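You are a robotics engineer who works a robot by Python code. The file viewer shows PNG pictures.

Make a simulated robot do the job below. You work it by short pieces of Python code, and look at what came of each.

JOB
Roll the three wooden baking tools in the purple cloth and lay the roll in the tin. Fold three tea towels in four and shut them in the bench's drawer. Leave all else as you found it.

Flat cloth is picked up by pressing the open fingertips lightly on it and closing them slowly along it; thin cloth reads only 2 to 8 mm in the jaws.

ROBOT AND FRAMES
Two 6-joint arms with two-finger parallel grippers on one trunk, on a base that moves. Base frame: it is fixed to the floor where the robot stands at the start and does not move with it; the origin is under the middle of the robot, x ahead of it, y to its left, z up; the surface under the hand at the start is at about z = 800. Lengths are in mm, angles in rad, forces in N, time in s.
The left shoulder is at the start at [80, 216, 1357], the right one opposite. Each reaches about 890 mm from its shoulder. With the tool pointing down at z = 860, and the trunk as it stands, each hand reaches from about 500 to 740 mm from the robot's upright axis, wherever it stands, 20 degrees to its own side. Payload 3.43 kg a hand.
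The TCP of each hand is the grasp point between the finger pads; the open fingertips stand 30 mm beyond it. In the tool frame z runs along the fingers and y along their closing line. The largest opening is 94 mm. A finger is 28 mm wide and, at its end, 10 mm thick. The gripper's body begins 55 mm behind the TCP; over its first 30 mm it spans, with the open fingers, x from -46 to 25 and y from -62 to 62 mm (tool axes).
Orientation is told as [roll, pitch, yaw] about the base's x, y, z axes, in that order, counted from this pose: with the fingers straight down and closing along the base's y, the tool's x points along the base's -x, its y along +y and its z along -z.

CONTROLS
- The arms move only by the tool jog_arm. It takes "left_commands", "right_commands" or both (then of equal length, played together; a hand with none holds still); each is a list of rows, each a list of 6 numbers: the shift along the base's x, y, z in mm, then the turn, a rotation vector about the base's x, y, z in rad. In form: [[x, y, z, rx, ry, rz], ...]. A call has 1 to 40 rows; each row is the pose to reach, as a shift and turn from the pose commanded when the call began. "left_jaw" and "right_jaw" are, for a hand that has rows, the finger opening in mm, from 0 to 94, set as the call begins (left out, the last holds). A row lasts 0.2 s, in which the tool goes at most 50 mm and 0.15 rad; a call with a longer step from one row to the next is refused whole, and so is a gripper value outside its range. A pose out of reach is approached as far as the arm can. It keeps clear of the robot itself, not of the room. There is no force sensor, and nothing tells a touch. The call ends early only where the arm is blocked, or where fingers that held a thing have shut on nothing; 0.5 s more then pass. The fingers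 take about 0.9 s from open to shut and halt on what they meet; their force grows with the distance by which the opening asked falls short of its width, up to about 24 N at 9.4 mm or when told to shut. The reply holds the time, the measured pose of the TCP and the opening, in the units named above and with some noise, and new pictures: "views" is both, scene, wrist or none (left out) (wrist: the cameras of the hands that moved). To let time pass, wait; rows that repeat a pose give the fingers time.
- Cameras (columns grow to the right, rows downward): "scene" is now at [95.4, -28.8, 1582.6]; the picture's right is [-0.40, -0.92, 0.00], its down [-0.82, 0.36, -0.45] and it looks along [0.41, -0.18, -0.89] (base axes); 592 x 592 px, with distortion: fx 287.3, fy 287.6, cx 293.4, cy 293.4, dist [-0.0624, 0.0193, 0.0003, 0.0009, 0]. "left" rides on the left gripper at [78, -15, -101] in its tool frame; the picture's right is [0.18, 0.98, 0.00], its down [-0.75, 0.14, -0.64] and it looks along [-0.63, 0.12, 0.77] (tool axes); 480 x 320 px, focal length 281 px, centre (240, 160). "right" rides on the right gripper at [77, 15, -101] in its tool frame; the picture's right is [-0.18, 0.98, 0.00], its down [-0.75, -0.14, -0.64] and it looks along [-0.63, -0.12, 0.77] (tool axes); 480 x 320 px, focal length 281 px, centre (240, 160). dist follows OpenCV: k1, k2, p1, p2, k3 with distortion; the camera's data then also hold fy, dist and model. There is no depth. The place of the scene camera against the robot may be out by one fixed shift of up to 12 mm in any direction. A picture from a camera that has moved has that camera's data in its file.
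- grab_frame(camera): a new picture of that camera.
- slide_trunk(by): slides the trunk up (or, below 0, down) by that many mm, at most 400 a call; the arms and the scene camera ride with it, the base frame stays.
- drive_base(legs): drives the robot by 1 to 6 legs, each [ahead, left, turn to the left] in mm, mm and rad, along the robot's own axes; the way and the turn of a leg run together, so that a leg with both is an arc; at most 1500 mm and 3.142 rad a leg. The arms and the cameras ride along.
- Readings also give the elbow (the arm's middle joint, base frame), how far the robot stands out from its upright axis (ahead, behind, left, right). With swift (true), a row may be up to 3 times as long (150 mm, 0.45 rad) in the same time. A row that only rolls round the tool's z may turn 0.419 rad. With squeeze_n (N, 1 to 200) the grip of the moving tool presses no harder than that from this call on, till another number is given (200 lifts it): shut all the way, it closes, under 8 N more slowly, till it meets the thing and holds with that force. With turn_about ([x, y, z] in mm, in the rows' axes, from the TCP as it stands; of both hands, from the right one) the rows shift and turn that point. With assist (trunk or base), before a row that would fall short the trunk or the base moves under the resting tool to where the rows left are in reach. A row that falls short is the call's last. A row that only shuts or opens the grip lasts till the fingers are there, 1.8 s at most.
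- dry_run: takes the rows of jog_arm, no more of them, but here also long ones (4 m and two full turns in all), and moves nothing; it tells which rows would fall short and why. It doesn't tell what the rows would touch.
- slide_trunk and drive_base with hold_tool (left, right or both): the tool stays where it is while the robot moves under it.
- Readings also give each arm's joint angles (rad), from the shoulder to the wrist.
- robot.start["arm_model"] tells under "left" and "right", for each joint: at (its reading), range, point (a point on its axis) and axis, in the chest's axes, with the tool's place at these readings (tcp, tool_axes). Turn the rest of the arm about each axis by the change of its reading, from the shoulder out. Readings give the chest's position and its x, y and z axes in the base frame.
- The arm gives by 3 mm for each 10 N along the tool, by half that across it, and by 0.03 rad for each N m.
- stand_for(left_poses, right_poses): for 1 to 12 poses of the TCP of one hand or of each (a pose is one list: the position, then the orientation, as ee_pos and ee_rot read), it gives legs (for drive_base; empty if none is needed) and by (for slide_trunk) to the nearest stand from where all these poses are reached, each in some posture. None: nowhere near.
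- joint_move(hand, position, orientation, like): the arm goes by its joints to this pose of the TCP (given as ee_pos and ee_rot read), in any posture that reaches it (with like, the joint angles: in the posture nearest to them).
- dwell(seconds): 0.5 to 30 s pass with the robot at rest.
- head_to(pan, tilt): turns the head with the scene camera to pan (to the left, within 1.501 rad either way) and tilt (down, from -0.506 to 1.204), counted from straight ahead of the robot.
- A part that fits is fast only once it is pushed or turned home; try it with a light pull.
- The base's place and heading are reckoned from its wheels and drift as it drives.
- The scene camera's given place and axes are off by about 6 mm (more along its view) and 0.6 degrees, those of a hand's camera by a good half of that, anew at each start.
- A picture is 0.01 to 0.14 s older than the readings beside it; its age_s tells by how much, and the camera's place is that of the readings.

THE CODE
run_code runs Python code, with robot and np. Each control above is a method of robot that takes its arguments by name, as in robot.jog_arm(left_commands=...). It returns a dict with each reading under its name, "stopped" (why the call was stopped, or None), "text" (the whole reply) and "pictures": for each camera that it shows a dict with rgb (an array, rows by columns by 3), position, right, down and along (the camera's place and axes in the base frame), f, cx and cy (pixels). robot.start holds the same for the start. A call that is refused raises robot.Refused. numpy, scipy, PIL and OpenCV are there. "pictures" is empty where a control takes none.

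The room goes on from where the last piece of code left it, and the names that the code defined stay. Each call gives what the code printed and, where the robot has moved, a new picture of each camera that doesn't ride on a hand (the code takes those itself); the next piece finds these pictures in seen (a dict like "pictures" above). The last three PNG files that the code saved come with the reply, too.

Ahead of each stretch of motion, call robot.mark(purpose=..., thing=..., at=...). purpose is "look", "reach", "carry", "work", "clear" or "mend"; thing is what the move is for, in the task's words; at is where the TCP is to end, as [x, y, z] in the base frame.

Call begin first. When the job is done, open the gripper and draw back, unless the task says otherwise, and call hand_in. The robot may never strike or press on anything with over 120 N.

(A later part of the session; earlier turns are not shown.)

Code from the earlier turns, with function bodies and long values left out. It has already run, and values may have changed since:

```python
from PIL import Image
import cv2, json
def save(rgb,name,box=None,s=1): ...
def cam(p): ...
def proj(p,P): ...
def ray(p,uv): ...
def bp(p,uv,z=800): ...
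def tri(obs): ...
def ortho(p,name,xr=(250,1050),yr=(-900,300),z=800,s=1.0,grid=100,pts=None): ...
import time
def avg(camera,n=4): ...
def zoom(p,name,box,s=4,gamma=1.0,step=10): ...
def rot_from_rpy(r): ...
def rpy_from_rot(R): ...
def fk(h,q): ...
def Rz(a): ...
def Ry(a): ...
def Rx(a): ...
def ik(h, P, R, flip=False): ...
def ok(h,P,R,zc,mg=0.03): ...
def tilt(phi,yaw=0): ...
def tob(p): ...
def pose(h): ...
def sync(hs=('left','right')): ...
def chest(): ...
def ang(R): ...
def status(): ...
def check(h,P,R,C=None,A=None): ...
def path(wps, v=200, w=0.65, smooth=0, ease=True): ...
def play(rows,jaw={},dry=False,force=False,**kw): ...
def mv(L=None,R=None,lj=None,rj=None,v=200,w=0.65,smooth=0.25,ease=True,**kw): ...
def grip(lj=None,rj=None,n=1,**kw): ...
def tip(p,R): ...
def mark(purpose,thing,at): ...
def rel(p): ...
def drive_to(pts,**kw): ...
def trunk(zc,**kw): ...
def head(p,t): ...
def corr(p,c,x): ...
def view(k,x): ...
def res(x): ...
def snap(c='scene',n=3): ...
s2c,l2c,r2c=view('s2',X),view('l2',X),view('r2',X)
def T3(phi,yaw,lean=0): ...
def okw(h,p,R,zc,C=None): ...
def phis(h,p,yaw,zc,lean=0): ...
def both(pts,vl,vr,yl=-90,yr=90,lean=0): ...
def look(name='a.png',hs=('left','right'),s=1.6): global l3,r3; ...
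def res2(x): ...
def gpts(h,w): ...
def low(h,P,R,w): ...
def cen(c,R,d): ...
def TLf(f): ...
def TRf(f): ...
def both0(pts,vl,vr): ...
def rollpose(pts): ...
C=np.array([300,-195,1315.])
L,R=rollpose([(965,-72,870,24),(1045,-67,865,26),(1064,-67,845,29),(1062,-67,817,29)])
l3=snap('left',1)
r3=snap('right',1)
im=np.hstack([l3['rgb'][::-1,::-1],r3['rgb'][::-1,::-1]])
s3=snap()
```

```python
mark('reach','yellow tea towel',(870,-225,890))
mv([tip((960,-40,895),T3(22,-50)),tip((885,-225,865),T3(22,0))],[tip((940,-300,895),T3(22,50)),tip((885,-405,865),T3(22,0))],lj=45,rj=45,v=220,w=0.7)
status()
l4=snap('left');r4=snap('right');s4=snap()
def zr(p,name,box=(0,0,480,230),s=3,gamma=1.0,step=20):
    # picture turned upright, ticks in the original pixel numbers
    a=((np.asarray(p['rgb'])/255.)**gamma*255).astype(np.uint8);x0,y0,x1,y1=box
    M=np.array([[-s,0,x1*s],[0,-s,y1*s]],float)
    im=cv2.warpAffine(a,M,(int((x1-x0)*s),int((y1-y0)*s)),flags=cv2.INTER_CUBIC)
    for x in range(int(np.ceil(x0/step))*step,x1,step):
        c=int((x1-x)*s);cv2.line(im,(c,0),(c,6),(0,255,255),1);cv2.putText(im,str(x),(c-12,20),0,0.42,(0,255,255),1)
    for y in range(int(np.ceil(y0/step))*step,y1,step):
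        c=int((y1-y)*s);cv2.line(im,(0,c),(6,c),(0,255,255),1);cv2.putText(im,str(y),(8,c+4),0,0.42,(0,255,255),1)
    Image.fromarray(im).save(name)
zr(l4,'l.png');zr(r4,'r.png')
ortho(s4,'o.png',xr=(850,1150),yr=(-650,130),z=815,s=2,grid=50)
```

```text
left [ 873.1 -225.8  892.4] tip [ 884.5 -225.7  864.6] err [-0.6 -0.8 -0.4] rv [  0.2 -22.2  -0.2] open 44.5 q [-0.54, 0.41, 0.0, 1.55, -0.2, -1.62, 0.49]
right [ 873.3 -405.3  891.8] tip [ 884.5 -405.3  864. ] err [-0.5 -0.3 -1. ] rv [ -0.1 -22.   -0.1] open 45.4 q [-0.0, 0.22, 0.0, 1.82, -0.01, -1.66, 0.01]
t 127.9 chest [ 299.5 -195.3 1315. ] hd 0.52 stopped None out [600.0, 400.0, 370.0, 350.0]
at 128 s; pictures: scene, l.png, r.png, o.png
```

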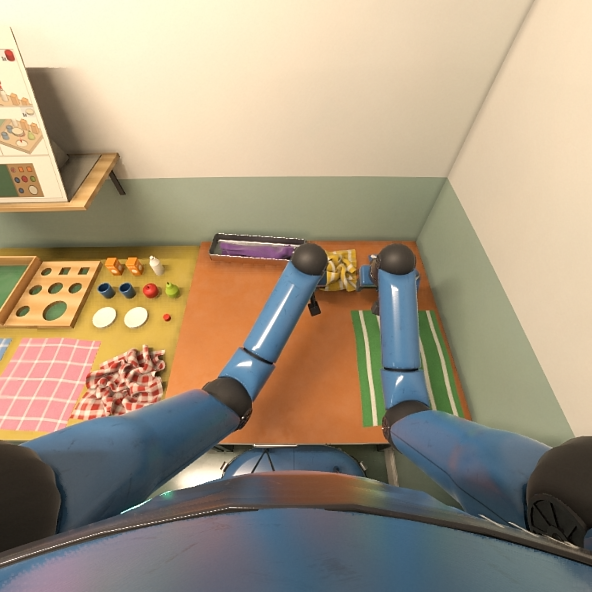

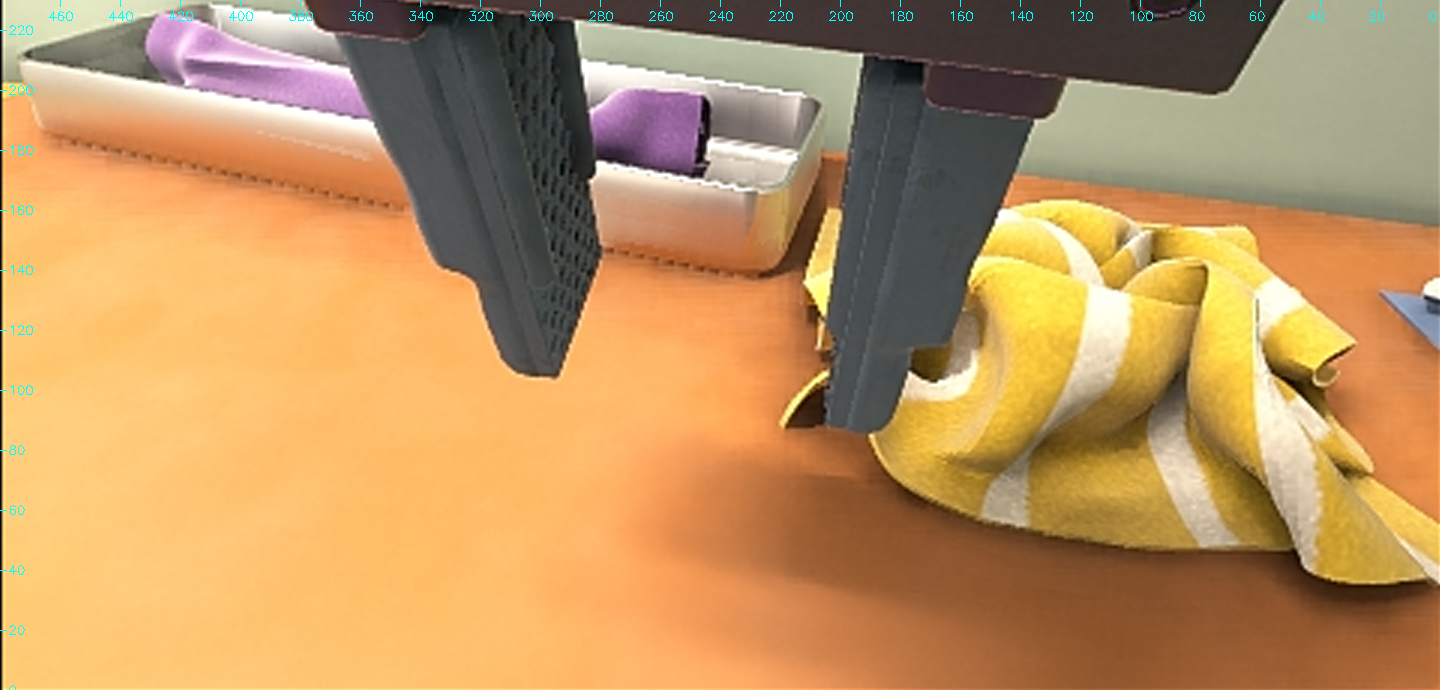

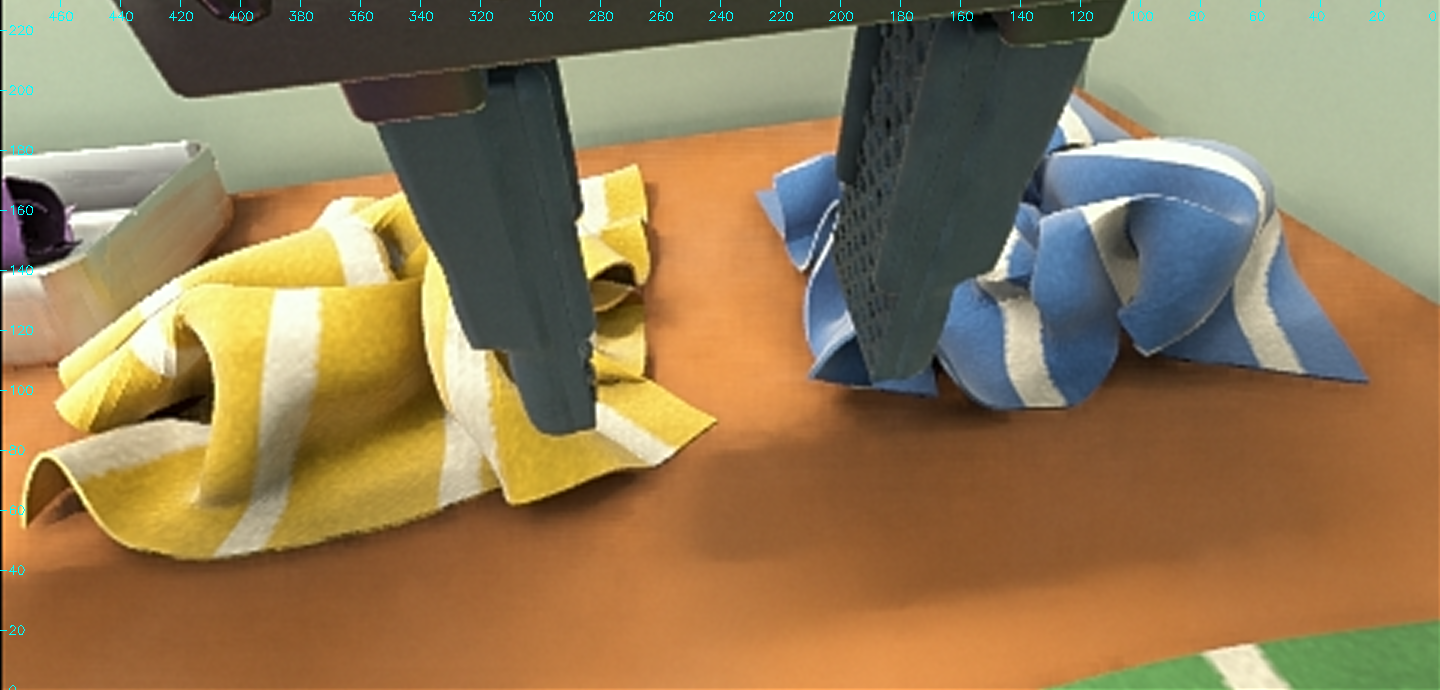

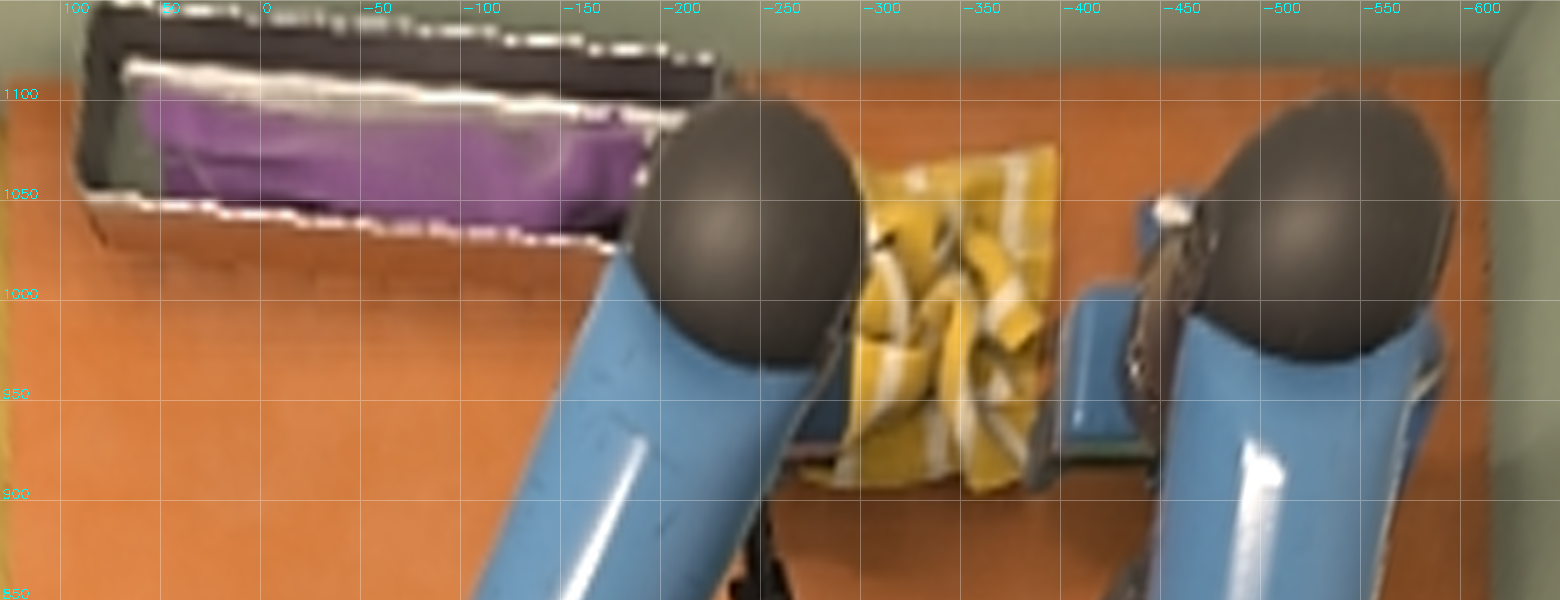

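```python
print('NL',tri([(l4,(220,87.5)),(r4,(472,54))]))
print('stripe2 edge',tri([(l4,(145,55)),(r4,(400,45))]))
print('pleat edge',tri([(l4,(42,39)),(r4,(310,63))]))
print('NR',bp(r4,[(241,89),(256,78),(266,74),(266,104)],801))
for z in(812,818,824): print(z,bp(r4,[(465,79),(430,90)],z).tolist())
print('blue NL',bp(r4,[(210,104)],801),'NR',bp(r4,[(24,103)],801),'FL',bp(r4,[(228,166)],801))
ortho(r4,'r.png',xr=(880,1050),yr=(-620,-200),z=801,s=3.5,grid=20)
ortho(s2c,'o.png',xr=(880,1120),yr=(-620,-200),z=810,s=3.5,grid=20)
```

```text
NL (array([ 935.1, -238.1,  804. ]), [0.8, 0.8])
stripe2 edge (array([ 915.6, -294. ,  802.3]), [0.4, 0.4])
pleat edge (array([ 910.2, -357.8,  809.3]), [0.4, 0.4])
NR [[ 933.7 -410.1  801. ]
 [ 924.5 -396.8  801. ]
 [ 922.2 -388.8  801. ]
 [ 957.9 -392.   801. ]]
812 [[954.2225682330411, -236.85445468074215, 812.0], [961.1148703866165, -259.7946420319935, 812.0]]
818 [[946.2546211068847, -243.26588364922122, 818.0], [952.8626477383555, -265.25989458638855, 818.0]]
824 [[938.2866739807282, -249.67731261770032, 824.0], [944.6104250900944, -270.72514714078363, 824.0]]
blue NL [[ 945.3 -439.1  801. ]] NR [[ 906.4 -580.6  801. ]] FL [[1064.7 -448.8  801. ]]
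at 128 s; pictures: r.png, o.png
```

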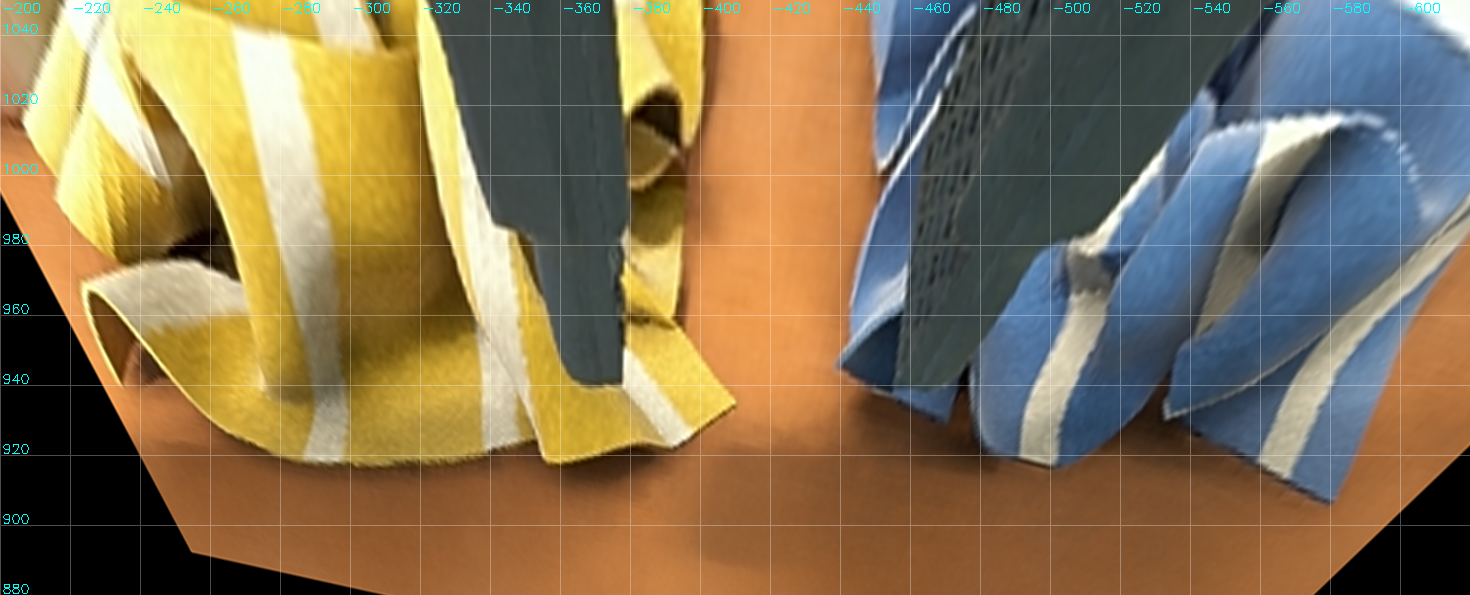

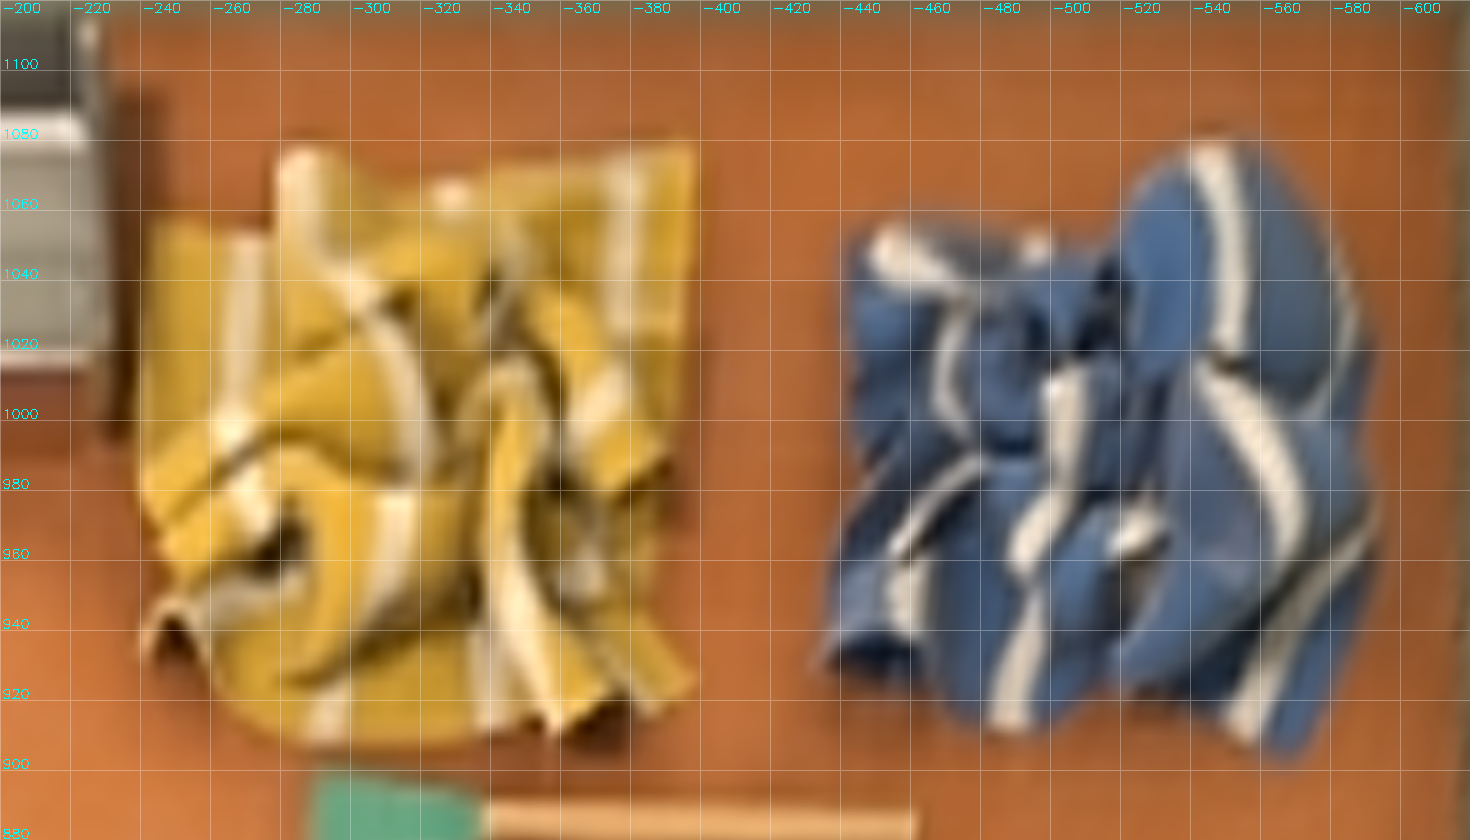

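```python
def TY(yaw,phi=0): return Rz(np.radians(yaw))@T3(phi,0)
YL=TY(-32,15);YR=TY(35,15)
mark('reach','yellow tea towel',(935,-242,835))
mv([tip((936,-241,838),YL)],[tip((933,-385,835),YR)],lj=34,rj=27,v=120)
status()
l4=snap('left');r4=snap('right')
def ovl(p,pts):
    q=dict(p);a=p['rgb'].copy()
    for u,v in proj(p,pts): cv2.circle(a,(int(round(u)),int(round(v))),1,(255,0,0),-1)
    q['rgb']=a;return q
def foot(p,R,w): return [np.array(p)+R[:,0]*x+R[:,1]*y for x in(-14,14) for y in(-w/2-9,-w/2,w/2,w/2+9)]
zr(ovl(l4,foot((940,-244,806),YL,34)),'l.png',(120,0,400,200),4.5);zr(ovl(r4,foot((935.8,-382.5,805),YR,27)),'r.png',(100,0,380,200),4.5)
```

```text
left [ 929.2 -236.7  866.5] tip [ 935.8 -240.8  837.5] err [-0.2  0.2 -0.5] rv [ -4.1 -14.6 -31.8] open 33.6 q [-0.44, 0.61, 0.0, 1.16, 0.03, -1.51, -0.13]
right [ 926.5 -389.3  863.2] tip [ 932.8 -384.7  834.2] err [-0.1  0.2 -0.8] rv [  4.8 -14.5  34.9] open 26.6 q [0.03, 0.44, 0.0, 1.43, 0.16, -1.66, -0.6]
t 129.9 chest [ 299.2 -195.2 1315. ] hd 0.52 stopped None out [660.0, 400.0, 370.0, 350.0]
at 130 s; pictures: scene, l.png, r.png
```

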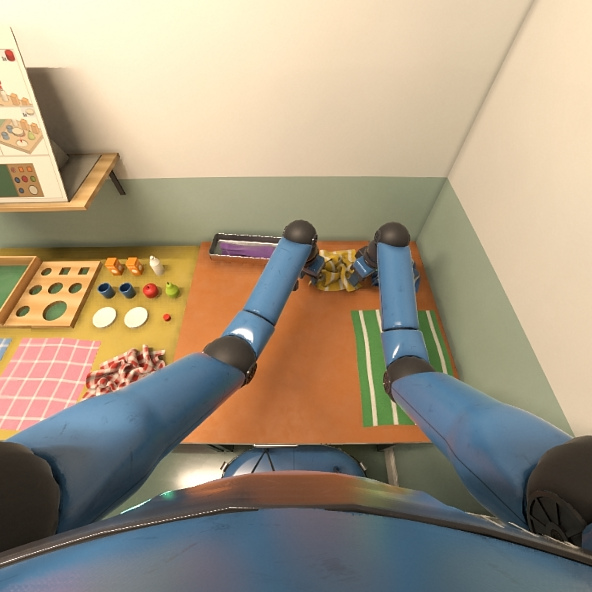

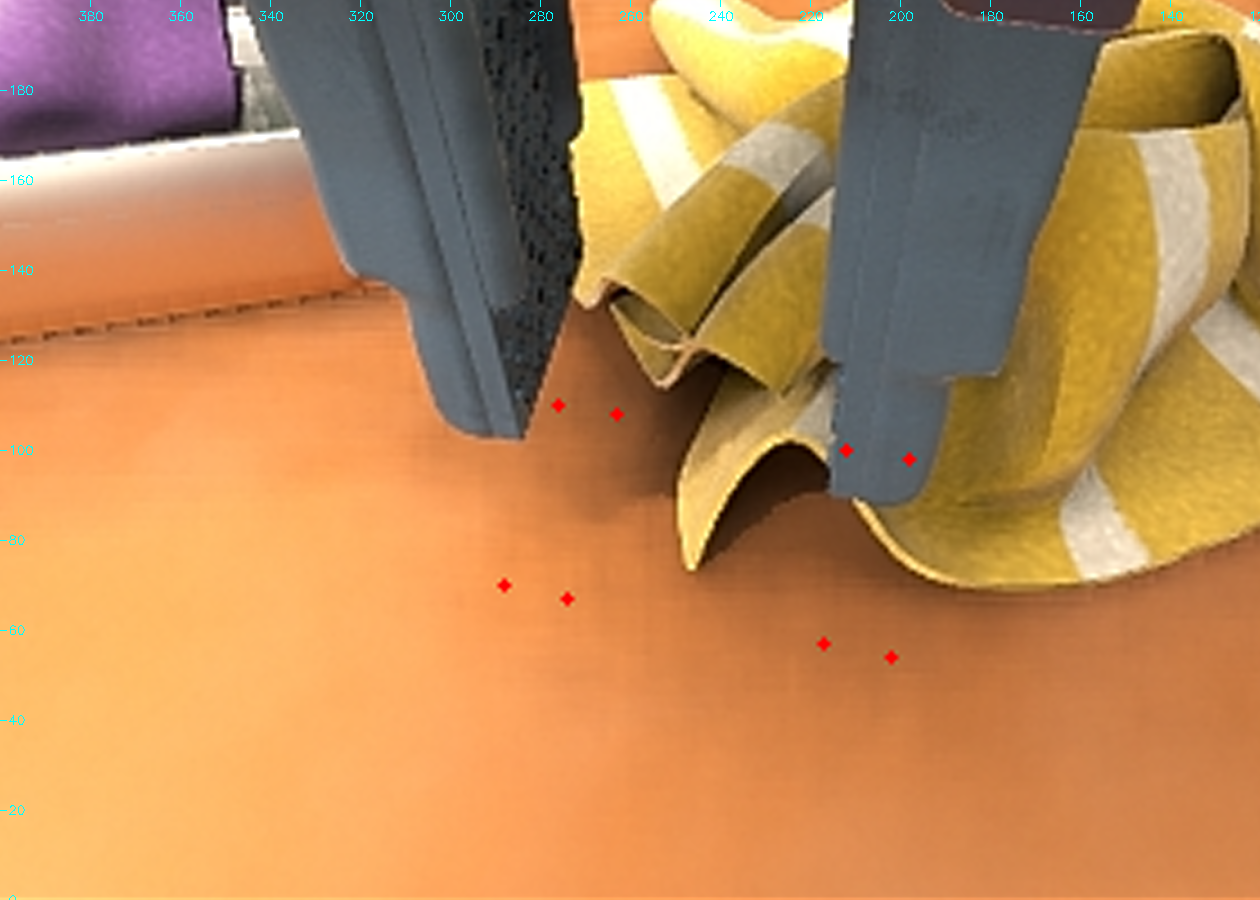

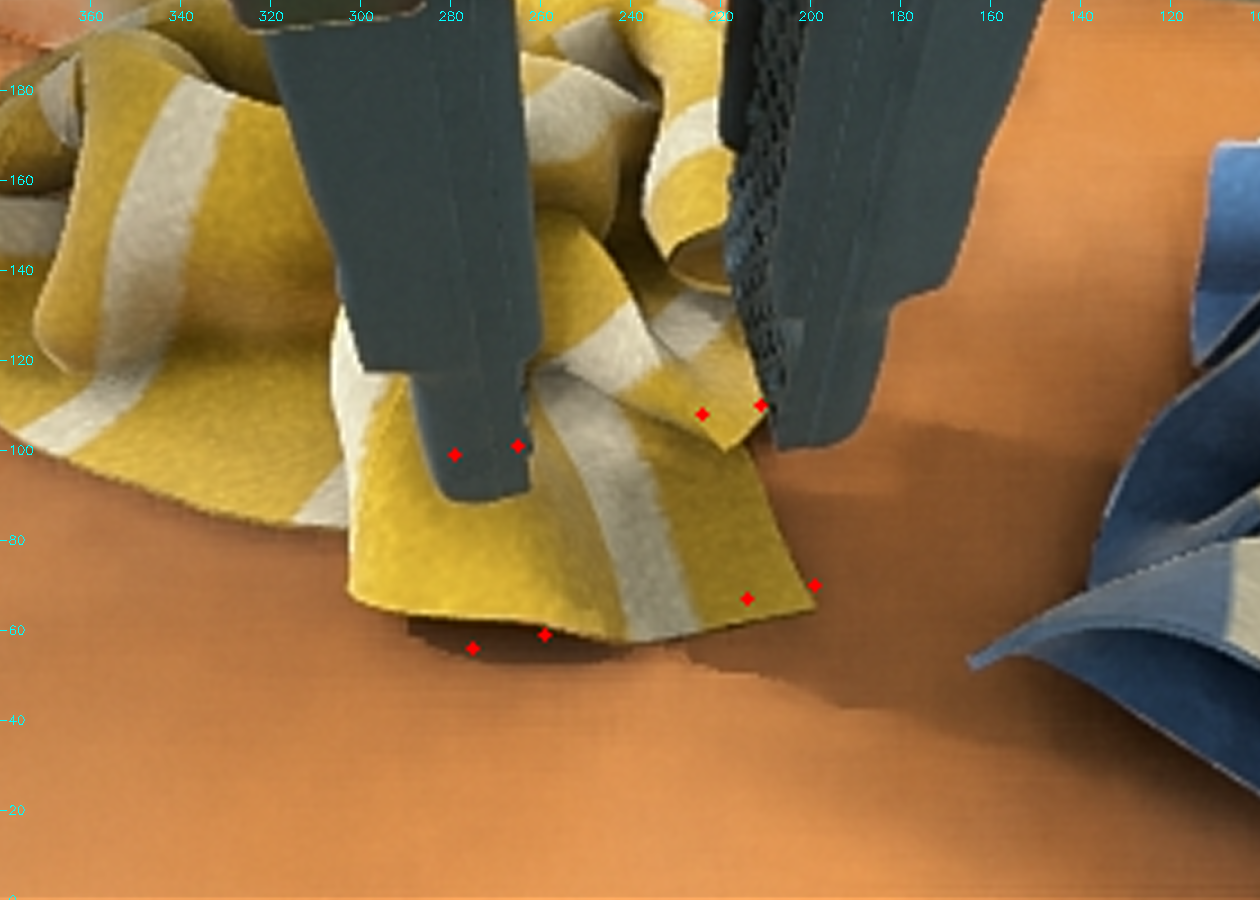

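```python
YR=TY(35,2)
pl_=(940.5,-249,805.5);pr_=(926.5,-389.5,799.3)
mark('reach','yellow tea towel',(934,-245,834))
mv([tip((939,-247,820),YL),tip(pl_,YL)],[tip((926.5,-389.5,815),YR),tip(pr_,YR)],v=[70,35],smooth=0.1)
status()
look('b.png')
mark('work','yellow tea towel',(934,-245,834))
grip(0,0,n=6,squeeze_n=7)
status()
look('a.png')
```

```text
left [ 932.9 -245.   834.4] tip [ 939.5 -249.1  805.4] err [-1.  -0.1 -0.1] rv [ -4.1 -14.7 -31.7] open 33.6 q [-0.44, 0.63, 0.0, 1.01, 0.03, -1.39, -0.12]
right [ 924.9 -390.3  831.5] tip [ 925.8 -389.7  801.5] err [-0.8 -0.2  2.2] rv [ 0.6 -2.1 35.1] open 26.3 q [-0.02, 0.54, 0.0, 1.18, 0.02, -1.7, -0.58]
t 131.3 chest [ 298.4 -195.1 1315.1] hd 0.51 stopped None out [670.0, 400.0, 370.0, 350.0]
left [ 933.5 -244.8  834.6] tip [ 940.1 -248.9  805.6] err [-0.4  0.1  0.1] rv [ -4.2 -14.6 -31.7] open 10.1 q [-0.44, 0.64, 0.0, 1.01, 0.03, -1.39, -0.12]
right [ 925.7 -389.7  831.5] tip [ 926.6 -389.2  801.5] err [0.1 0.4 2.2] rv [ 0.4 -2.  35.1] open 2.2 q [-0.02, 0.55, 0.0, 1.18, 0.02, -1.69, -0.58]
t 134.7 chest [ 298.4 -195.1 1315. ] hd 0.52 stopped None out [670.0, 400.0, 370.0, 350.0]
at 135 s; pictures: scene, b.png, a.png
```

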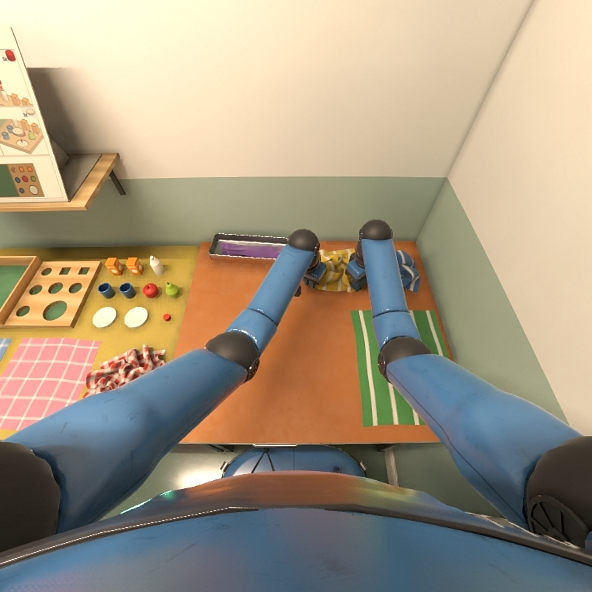

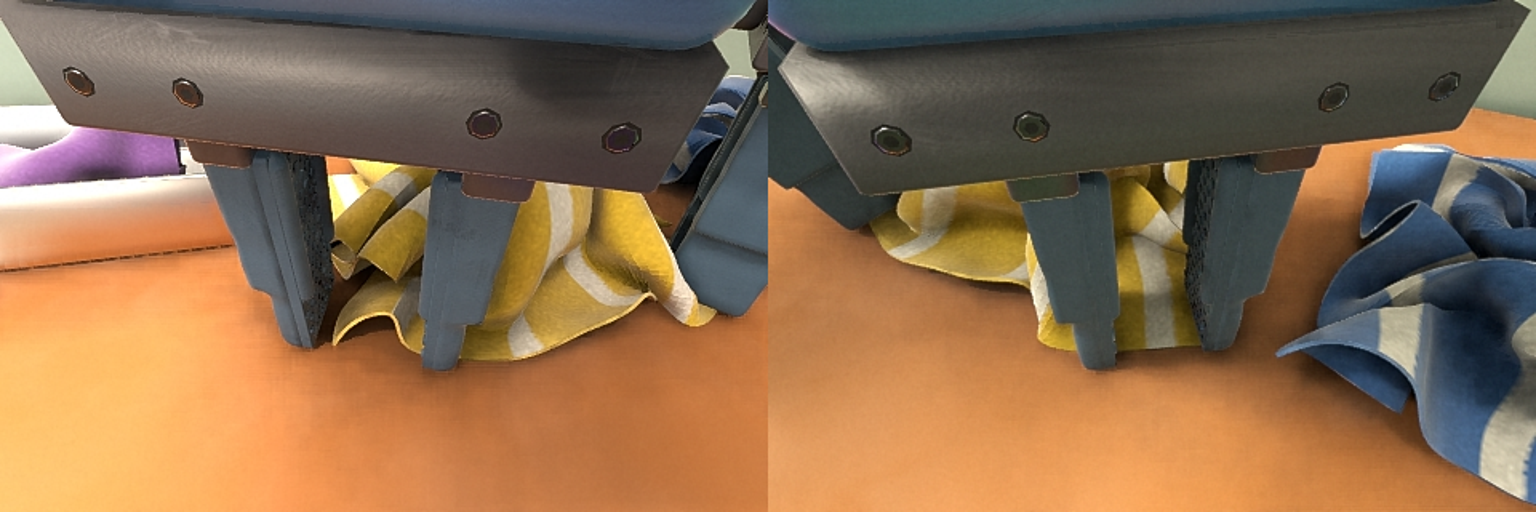

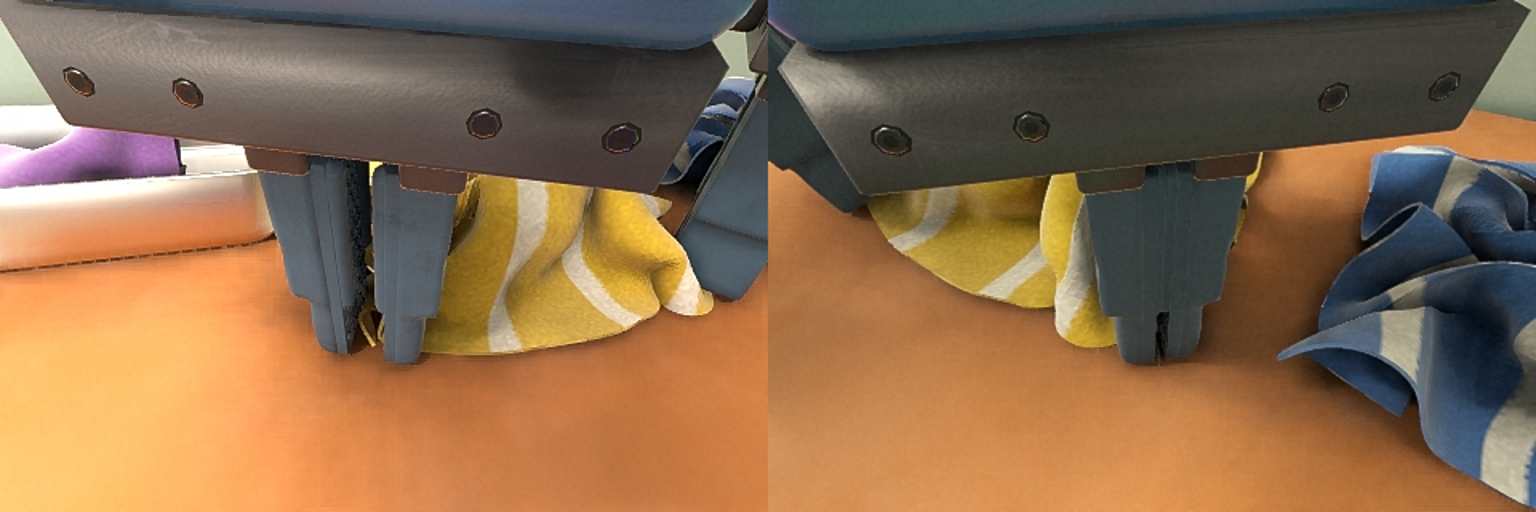

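```python
mark('carry','yellow tea towel',(830,-120,960))
L=[tip((936,-246,830),TY(-28,16)),tip((890,-195,890),TY(-12,20)),tip((835,-120,935),TY(0,27))]
R=[tip((924,-390,828),TY(31,6)),tip((885,-350,890),TY(14,19)),tip((835,-285,935),TY(0,30))]
mv(L,R,lj=0,rj=0,squeeze_n=20,v=[60,140,160])
status()
look('a.png')
s3=snap(n=1);zoom(s3,'o.png',(220,230,420,380),6)
```

```text
left [ 821.3 -119.9  961.3] tip [ 835.  -120.   934.6] err [-0.   0.1 -0.4] rv [ -0.1 -27.1  -0.1] open 9.8 q [-0.39, 0.21, 0.0, 2.06, -0.18, -1.82, 0.3]
right [ 819.3 -285.7  960. ] tip [ 834.3 -285.7  934. ] err [-0.7 -0.7 -1. ] rv [ -0.  -30.    0.3] open 1.7 q [-0.35, 0.15, 0.0, 2.12, -0.18, -1.77, 0.27]
t 137.4 chest [ 299.5 -195.5 1315. ] hd 0.51 stopped None out [550.0, 400.0, 370.0, 350.0]
at 137 s; pictures: scene, a.png, o.png
```

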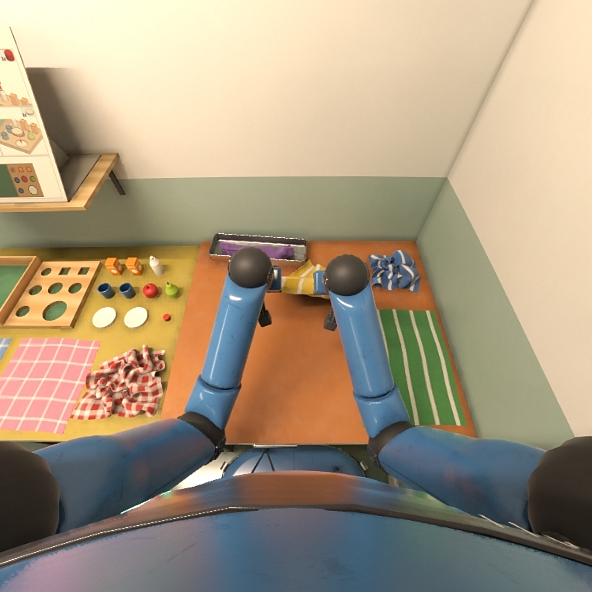

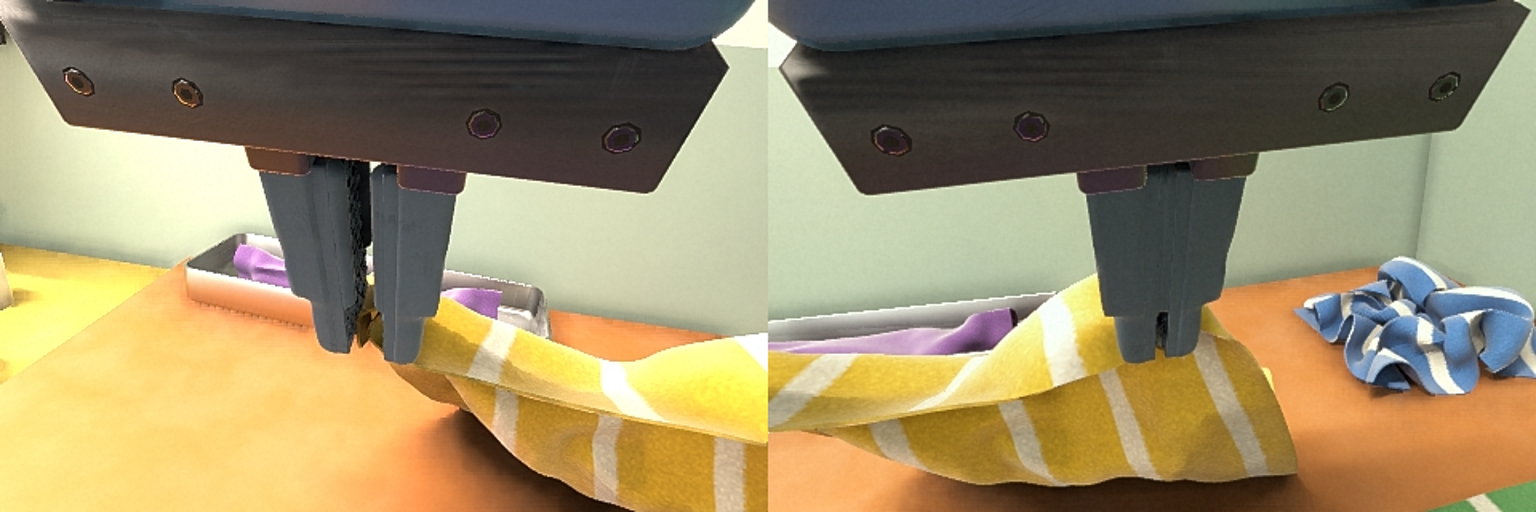

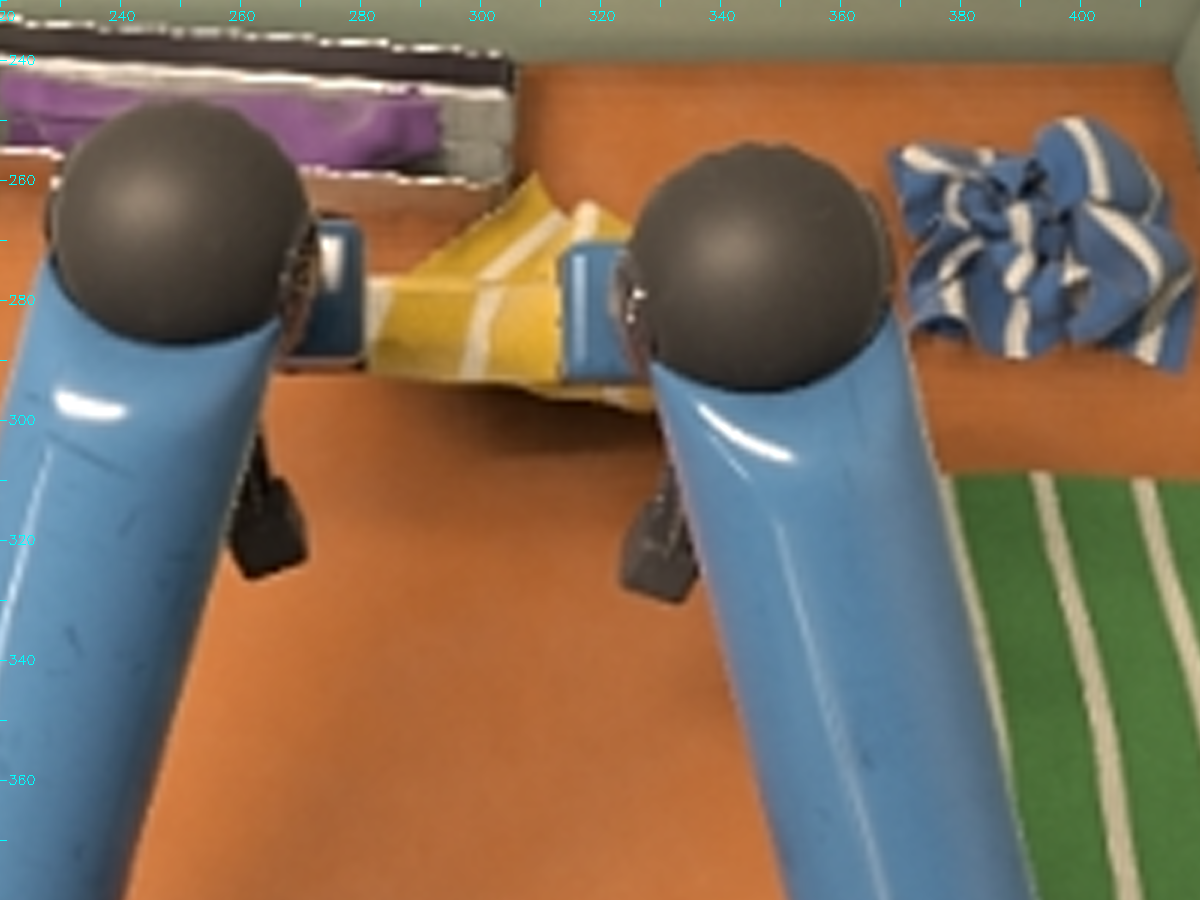

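```python
def rgC(h,p,yaw,C,lean=0):
    a=[f for f in range(-30,75) if okw(h,p,T3(f,yaw,lean),C[2],np.array(C,float))]
    if not a: return None
    seg=[[a[0],a[0]]]
    for f in a[1:]:
        if f==seg[-1][1]+1: seg[-1][1]=f
        else: seg.append([f,f])
    return seg
for C in((100,-130,1500),(150,-130,1500),(150,-130,1450)):
    print(C)
    for u,z in((700,1120),(490,1120),(570,1030),(650,950),(510,805)):
        print('  ',u,z,rgC('left',(u,21,z),0,C),rgC('right',(u,-151,z),0,C))
```

```text
(100, -130, 1500)
   700 1120 [[12, 74]] [[7, 74]]
   490 1120 [[22, 30], [49, 74]] [[25, 74]]
   570 1030 [[4, 74]] [[2, 74]]
   650 950 [[-28, 74]] [[-23, 74]]
   510 805 [[-30, 74]] [[-27, 74]]
(150, -130, 1500)
   700 1120 [[17, 74]] [[15, 74]]
   490 1120 [[58, 74]] [[28, 74]]
   570 1030 [[6, 74]] [[5, 74]]
   650 950 [[-24, 74]] [[-30, 74]]
   510 805 [[-30, 74]] [[-30, 74]]
(150, -130, 1450)
   700 1120 [[26, 74]] [[24, 74]]
   490 1120 [[73, 74]] [[46, 74]]
   570 1030 [[15, 74]] [[16, 74]]
   650 950 [[-4, 74]] [[-10, 74]]
   510 805 [[-30, 74]] [[-30, 74]]
at 137 s; pictures: none, as the robot has not moved
```

```python
mark('carry','yellow tea towel',(627,-55,1150))
trunk(1505)
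drive_to([(105,-130,0)])
status()
look('a.png')
s3=snap(n=2);zoom(s3,'o.png',(180,180,430,400),5)
```

```text
left [ 624.4  -57.2 1151.7] tip [ 638.1  -57.4 1125. ] err [0. 0. 0.] rv [ -0.3 -27.2  -0.6] open 9.5 q [-0.39, 0.21, 0.0, 2.06, -0.18, -1.82, 0.3]
right [ 621.1 -222.4 1151.2] tip [ 636.1 -222.6 1125.2] err [0. 0. 0.] rv [ -0.2 -30.1  -0.3] open 1.7 q [-0.35, 0.15, 0.0, 2.12, -0.18, -1.77, 0.27]
t 142.8 chest [ 101.3 -127.3 1504.3] hd -0.02 stopped None out [550.0, 360.0, 350.0, 370.0]
at 144 s; pictures: scene, a.png, o.png
```

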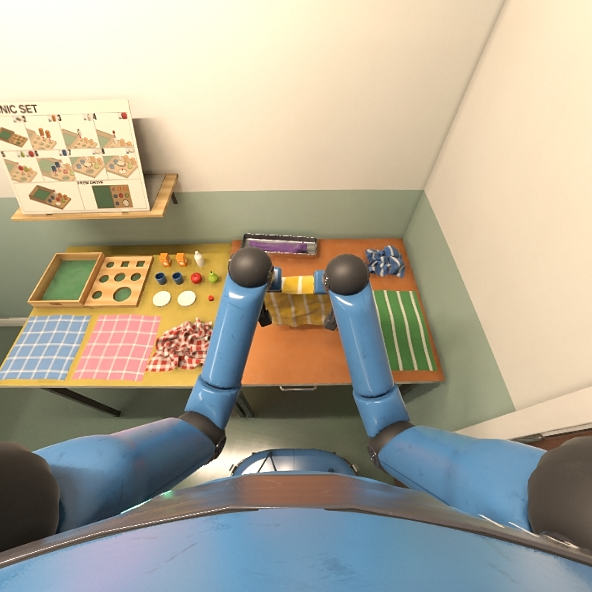

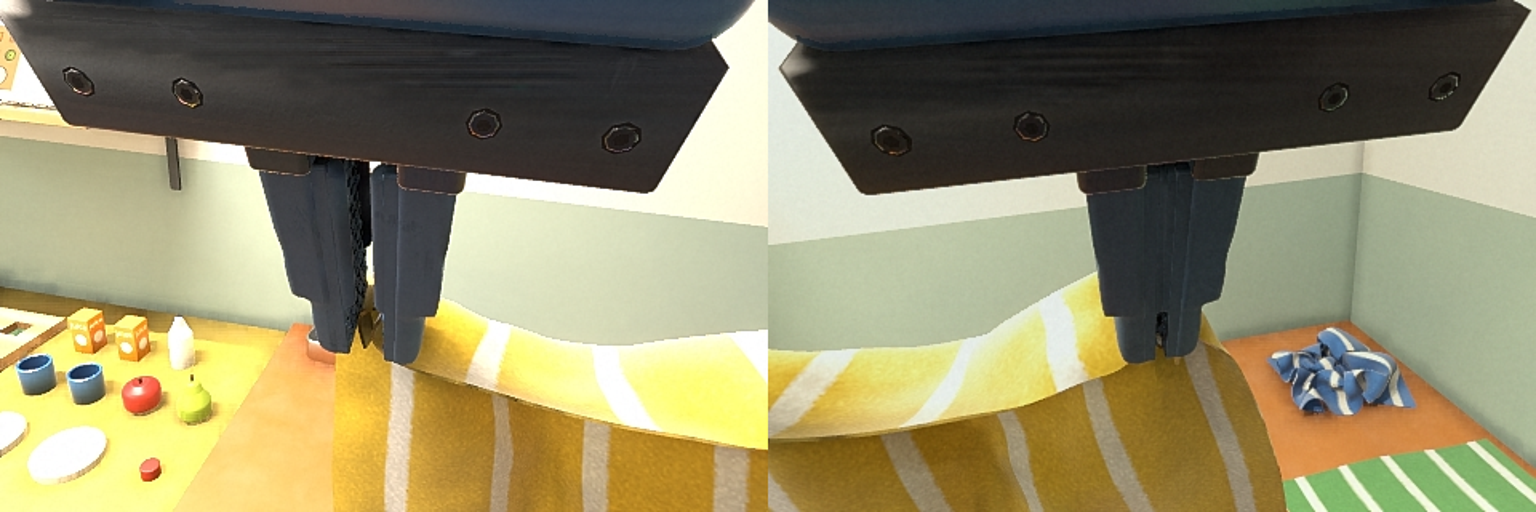

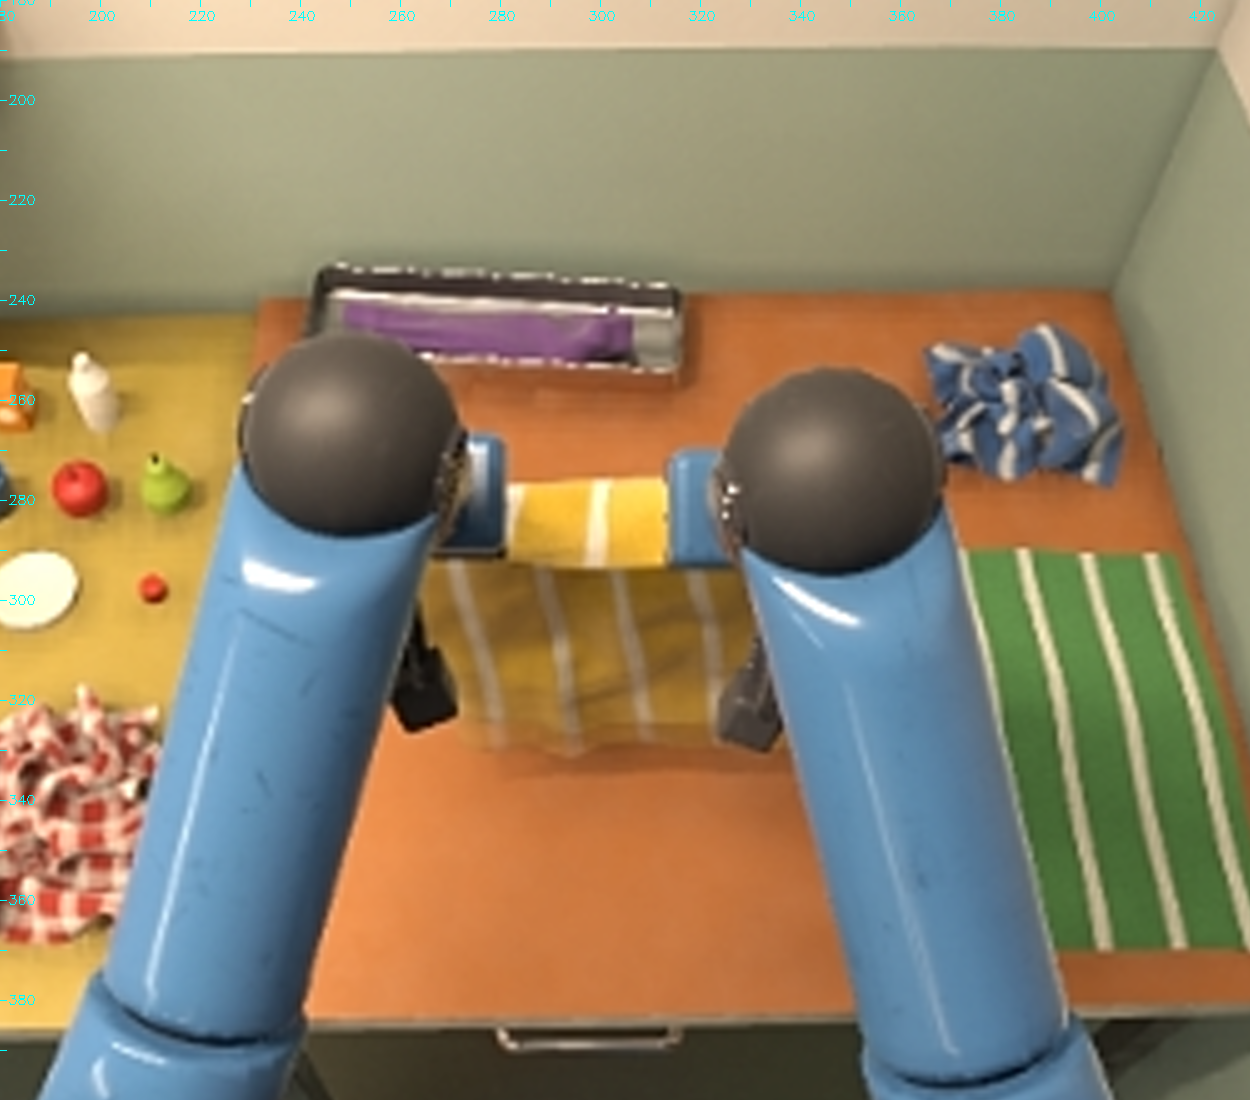

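```python
def bpu(p,uv,u):
    C,v=ray(p,uv);return C+v*((u-C[0])/v[:,0])[:,None]
for u in(660,675,690): print(bpu(s3,[(279,329.5),(294,331),(309,328.5),(324,329)],u).round().tolist())
print('bench edge',bp(s3,[(243,385),(400,383.7)],800),'green',bp(s3,[(400.5,370),(431,369.5)],801))
C=chest()[0]
for u,z in((470,1095),(480,1090),(490,1085),(500,1080)):
    print(u,z,rgC('left',(u,21,z),0,C),rgC('right',(u,-148,z),0,C))
```

```text
[[660.0, -82.0, 844.0], [660.0, -133.0, 832.0], [660.0, -184.0, 851.0], [660.0, -235.0, 846.0]]
[[675.0, -81.0, 814.0], [675.0, -133.0, 802.0], [675.0, -186.0, 821.0], [675.0, -239.0, 816.0]]
[[690.0, -79.0, 784.0], [690.0, -134.0, 771.0], [690.0, -188.0, 791.0], [690.0, -242.0, 786.0]]
bench edge [[ 485.    31.6  800. ]
 [ 484.5 -474.   800. ]] green [[ 529.4 -484.5  801. ]
 [ 529.3 -587.6  801. ]]
470 1095 [[17, 74]] [[20, 74]]
480 1090 [[16, 74]] [[19, 74]]
490 1085 [[16, 74]] [[17, 74]]
500 1080 [[15, 74]] [[16, 74]]
at 144 s; pictures: none, as the robot has not moved
```

```python
ims=[]
for i in range(3):
    s3=snap(n=1);ims.append(cv2.resize(s3['rgb'][255:345,235:365],None,fx=4,fy=4,interpolation=cv2.INTER_CUBIC));time.sleep(0.3)
Image.fromarray(np.hstack(ims)).save('o.png')
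look('a.png')
print(bpu(s3,[(284,285),(299.5,285)],650).round())
```

```text
[[ 650. -107. 1119.]
 [ 650. -147. 1119.]]
at 147 s; pictures: o.png, a.png
```

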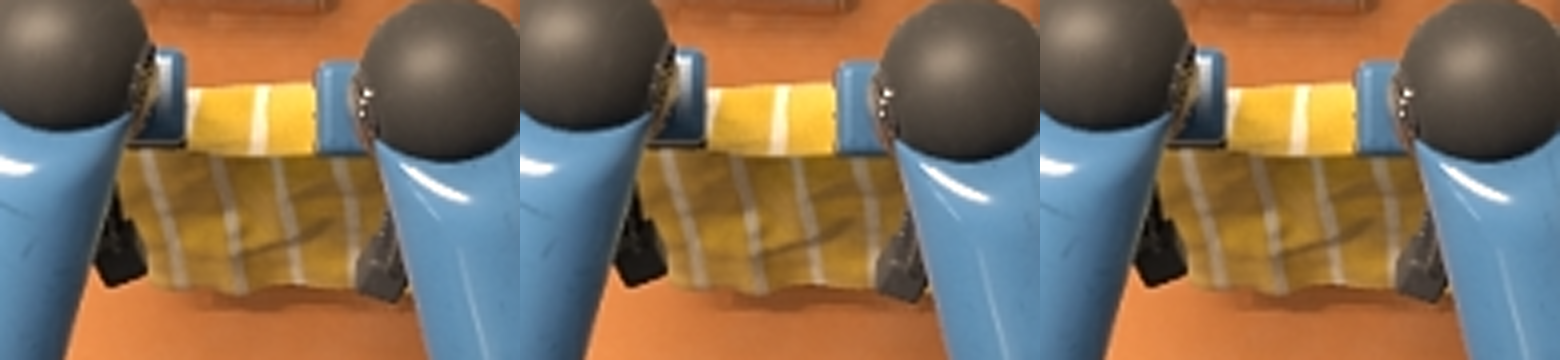

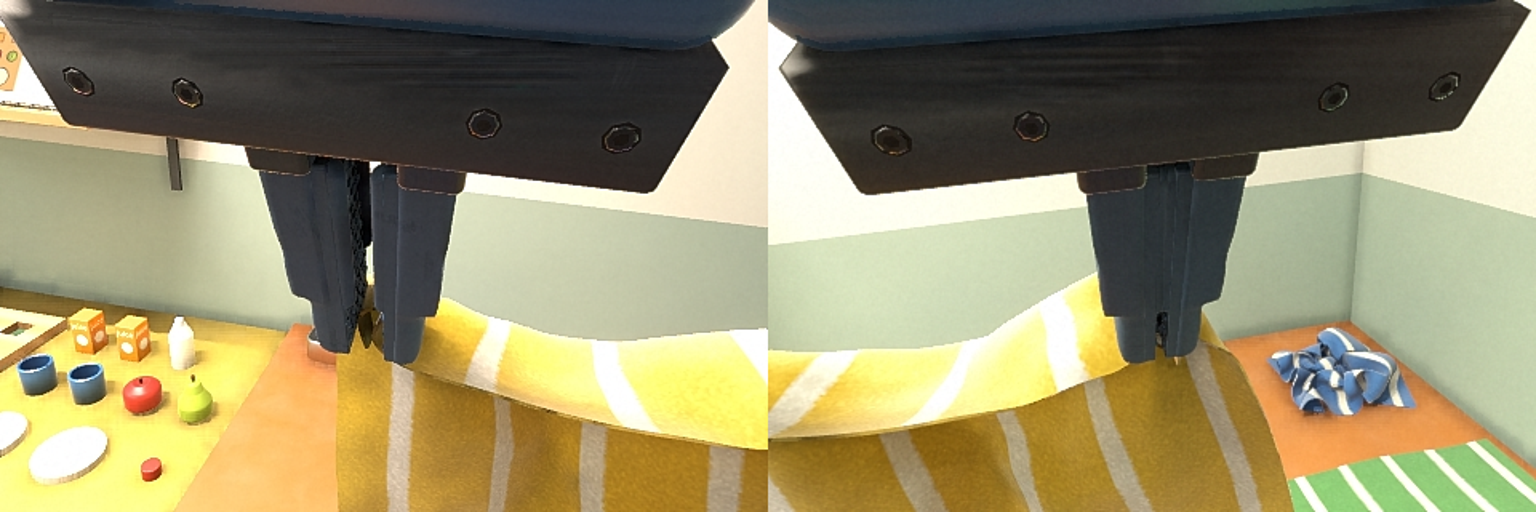

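```python
def pair(pts,hw,dphi=0):
    return [tip((u,vc+hw,z),T3(f+dphi,0)) for u,vc,z,f in pts],[tip((u,vc-hw,z),T3(f,0)) for u,vc,z,f in pts]
mark('carry','yellow tea towel',(465,45,1140))
L,R=pair([(478,-40,1115,22)],84,6);mv(L,R,v=130)
mark('work','yellow tea towel',(650,35,960))
L,R=pair([(486,-40,1093,20),(530,-42,1048,12),(590,-46,988,2),(648,-50,932,-8)],84,6)
mv(L,R,v=110,smooth=0.15)
status()
look('a.png')
s3=snap(n=3);ortho(s3,'o.png',xr=(450,800),yr=(-300,150),z=802,s=2.5,grid=50)
```

```text
CHECK [('left', 7, 'j4=2.56'), ('left', 8, 'j4=2.58'), ('right', 7, 'j6=-2.02')] ('right', 8, 'j6=-2.03') 4
Traceback (most recent call last):
  File "code53", line 5, in <module>
    L,R=pair([(478,-40,1115,22)],84,6);mv(L,R,v=130)
                                       ~~^^^^^^^^^^^
  File "code6", line 86, in mv
    return play(path(wps,v,w,smooth,ease),jaw,**kw)
  File "code6", line 66, in play
    if not force and not dry: raise Exception('check failed')
                              ^^^^^^^^^^^^^^^^^^^^^^^^^^^^^^^
Exception: check failed
at 147 s; pictures: none, as the robot has not moved
```

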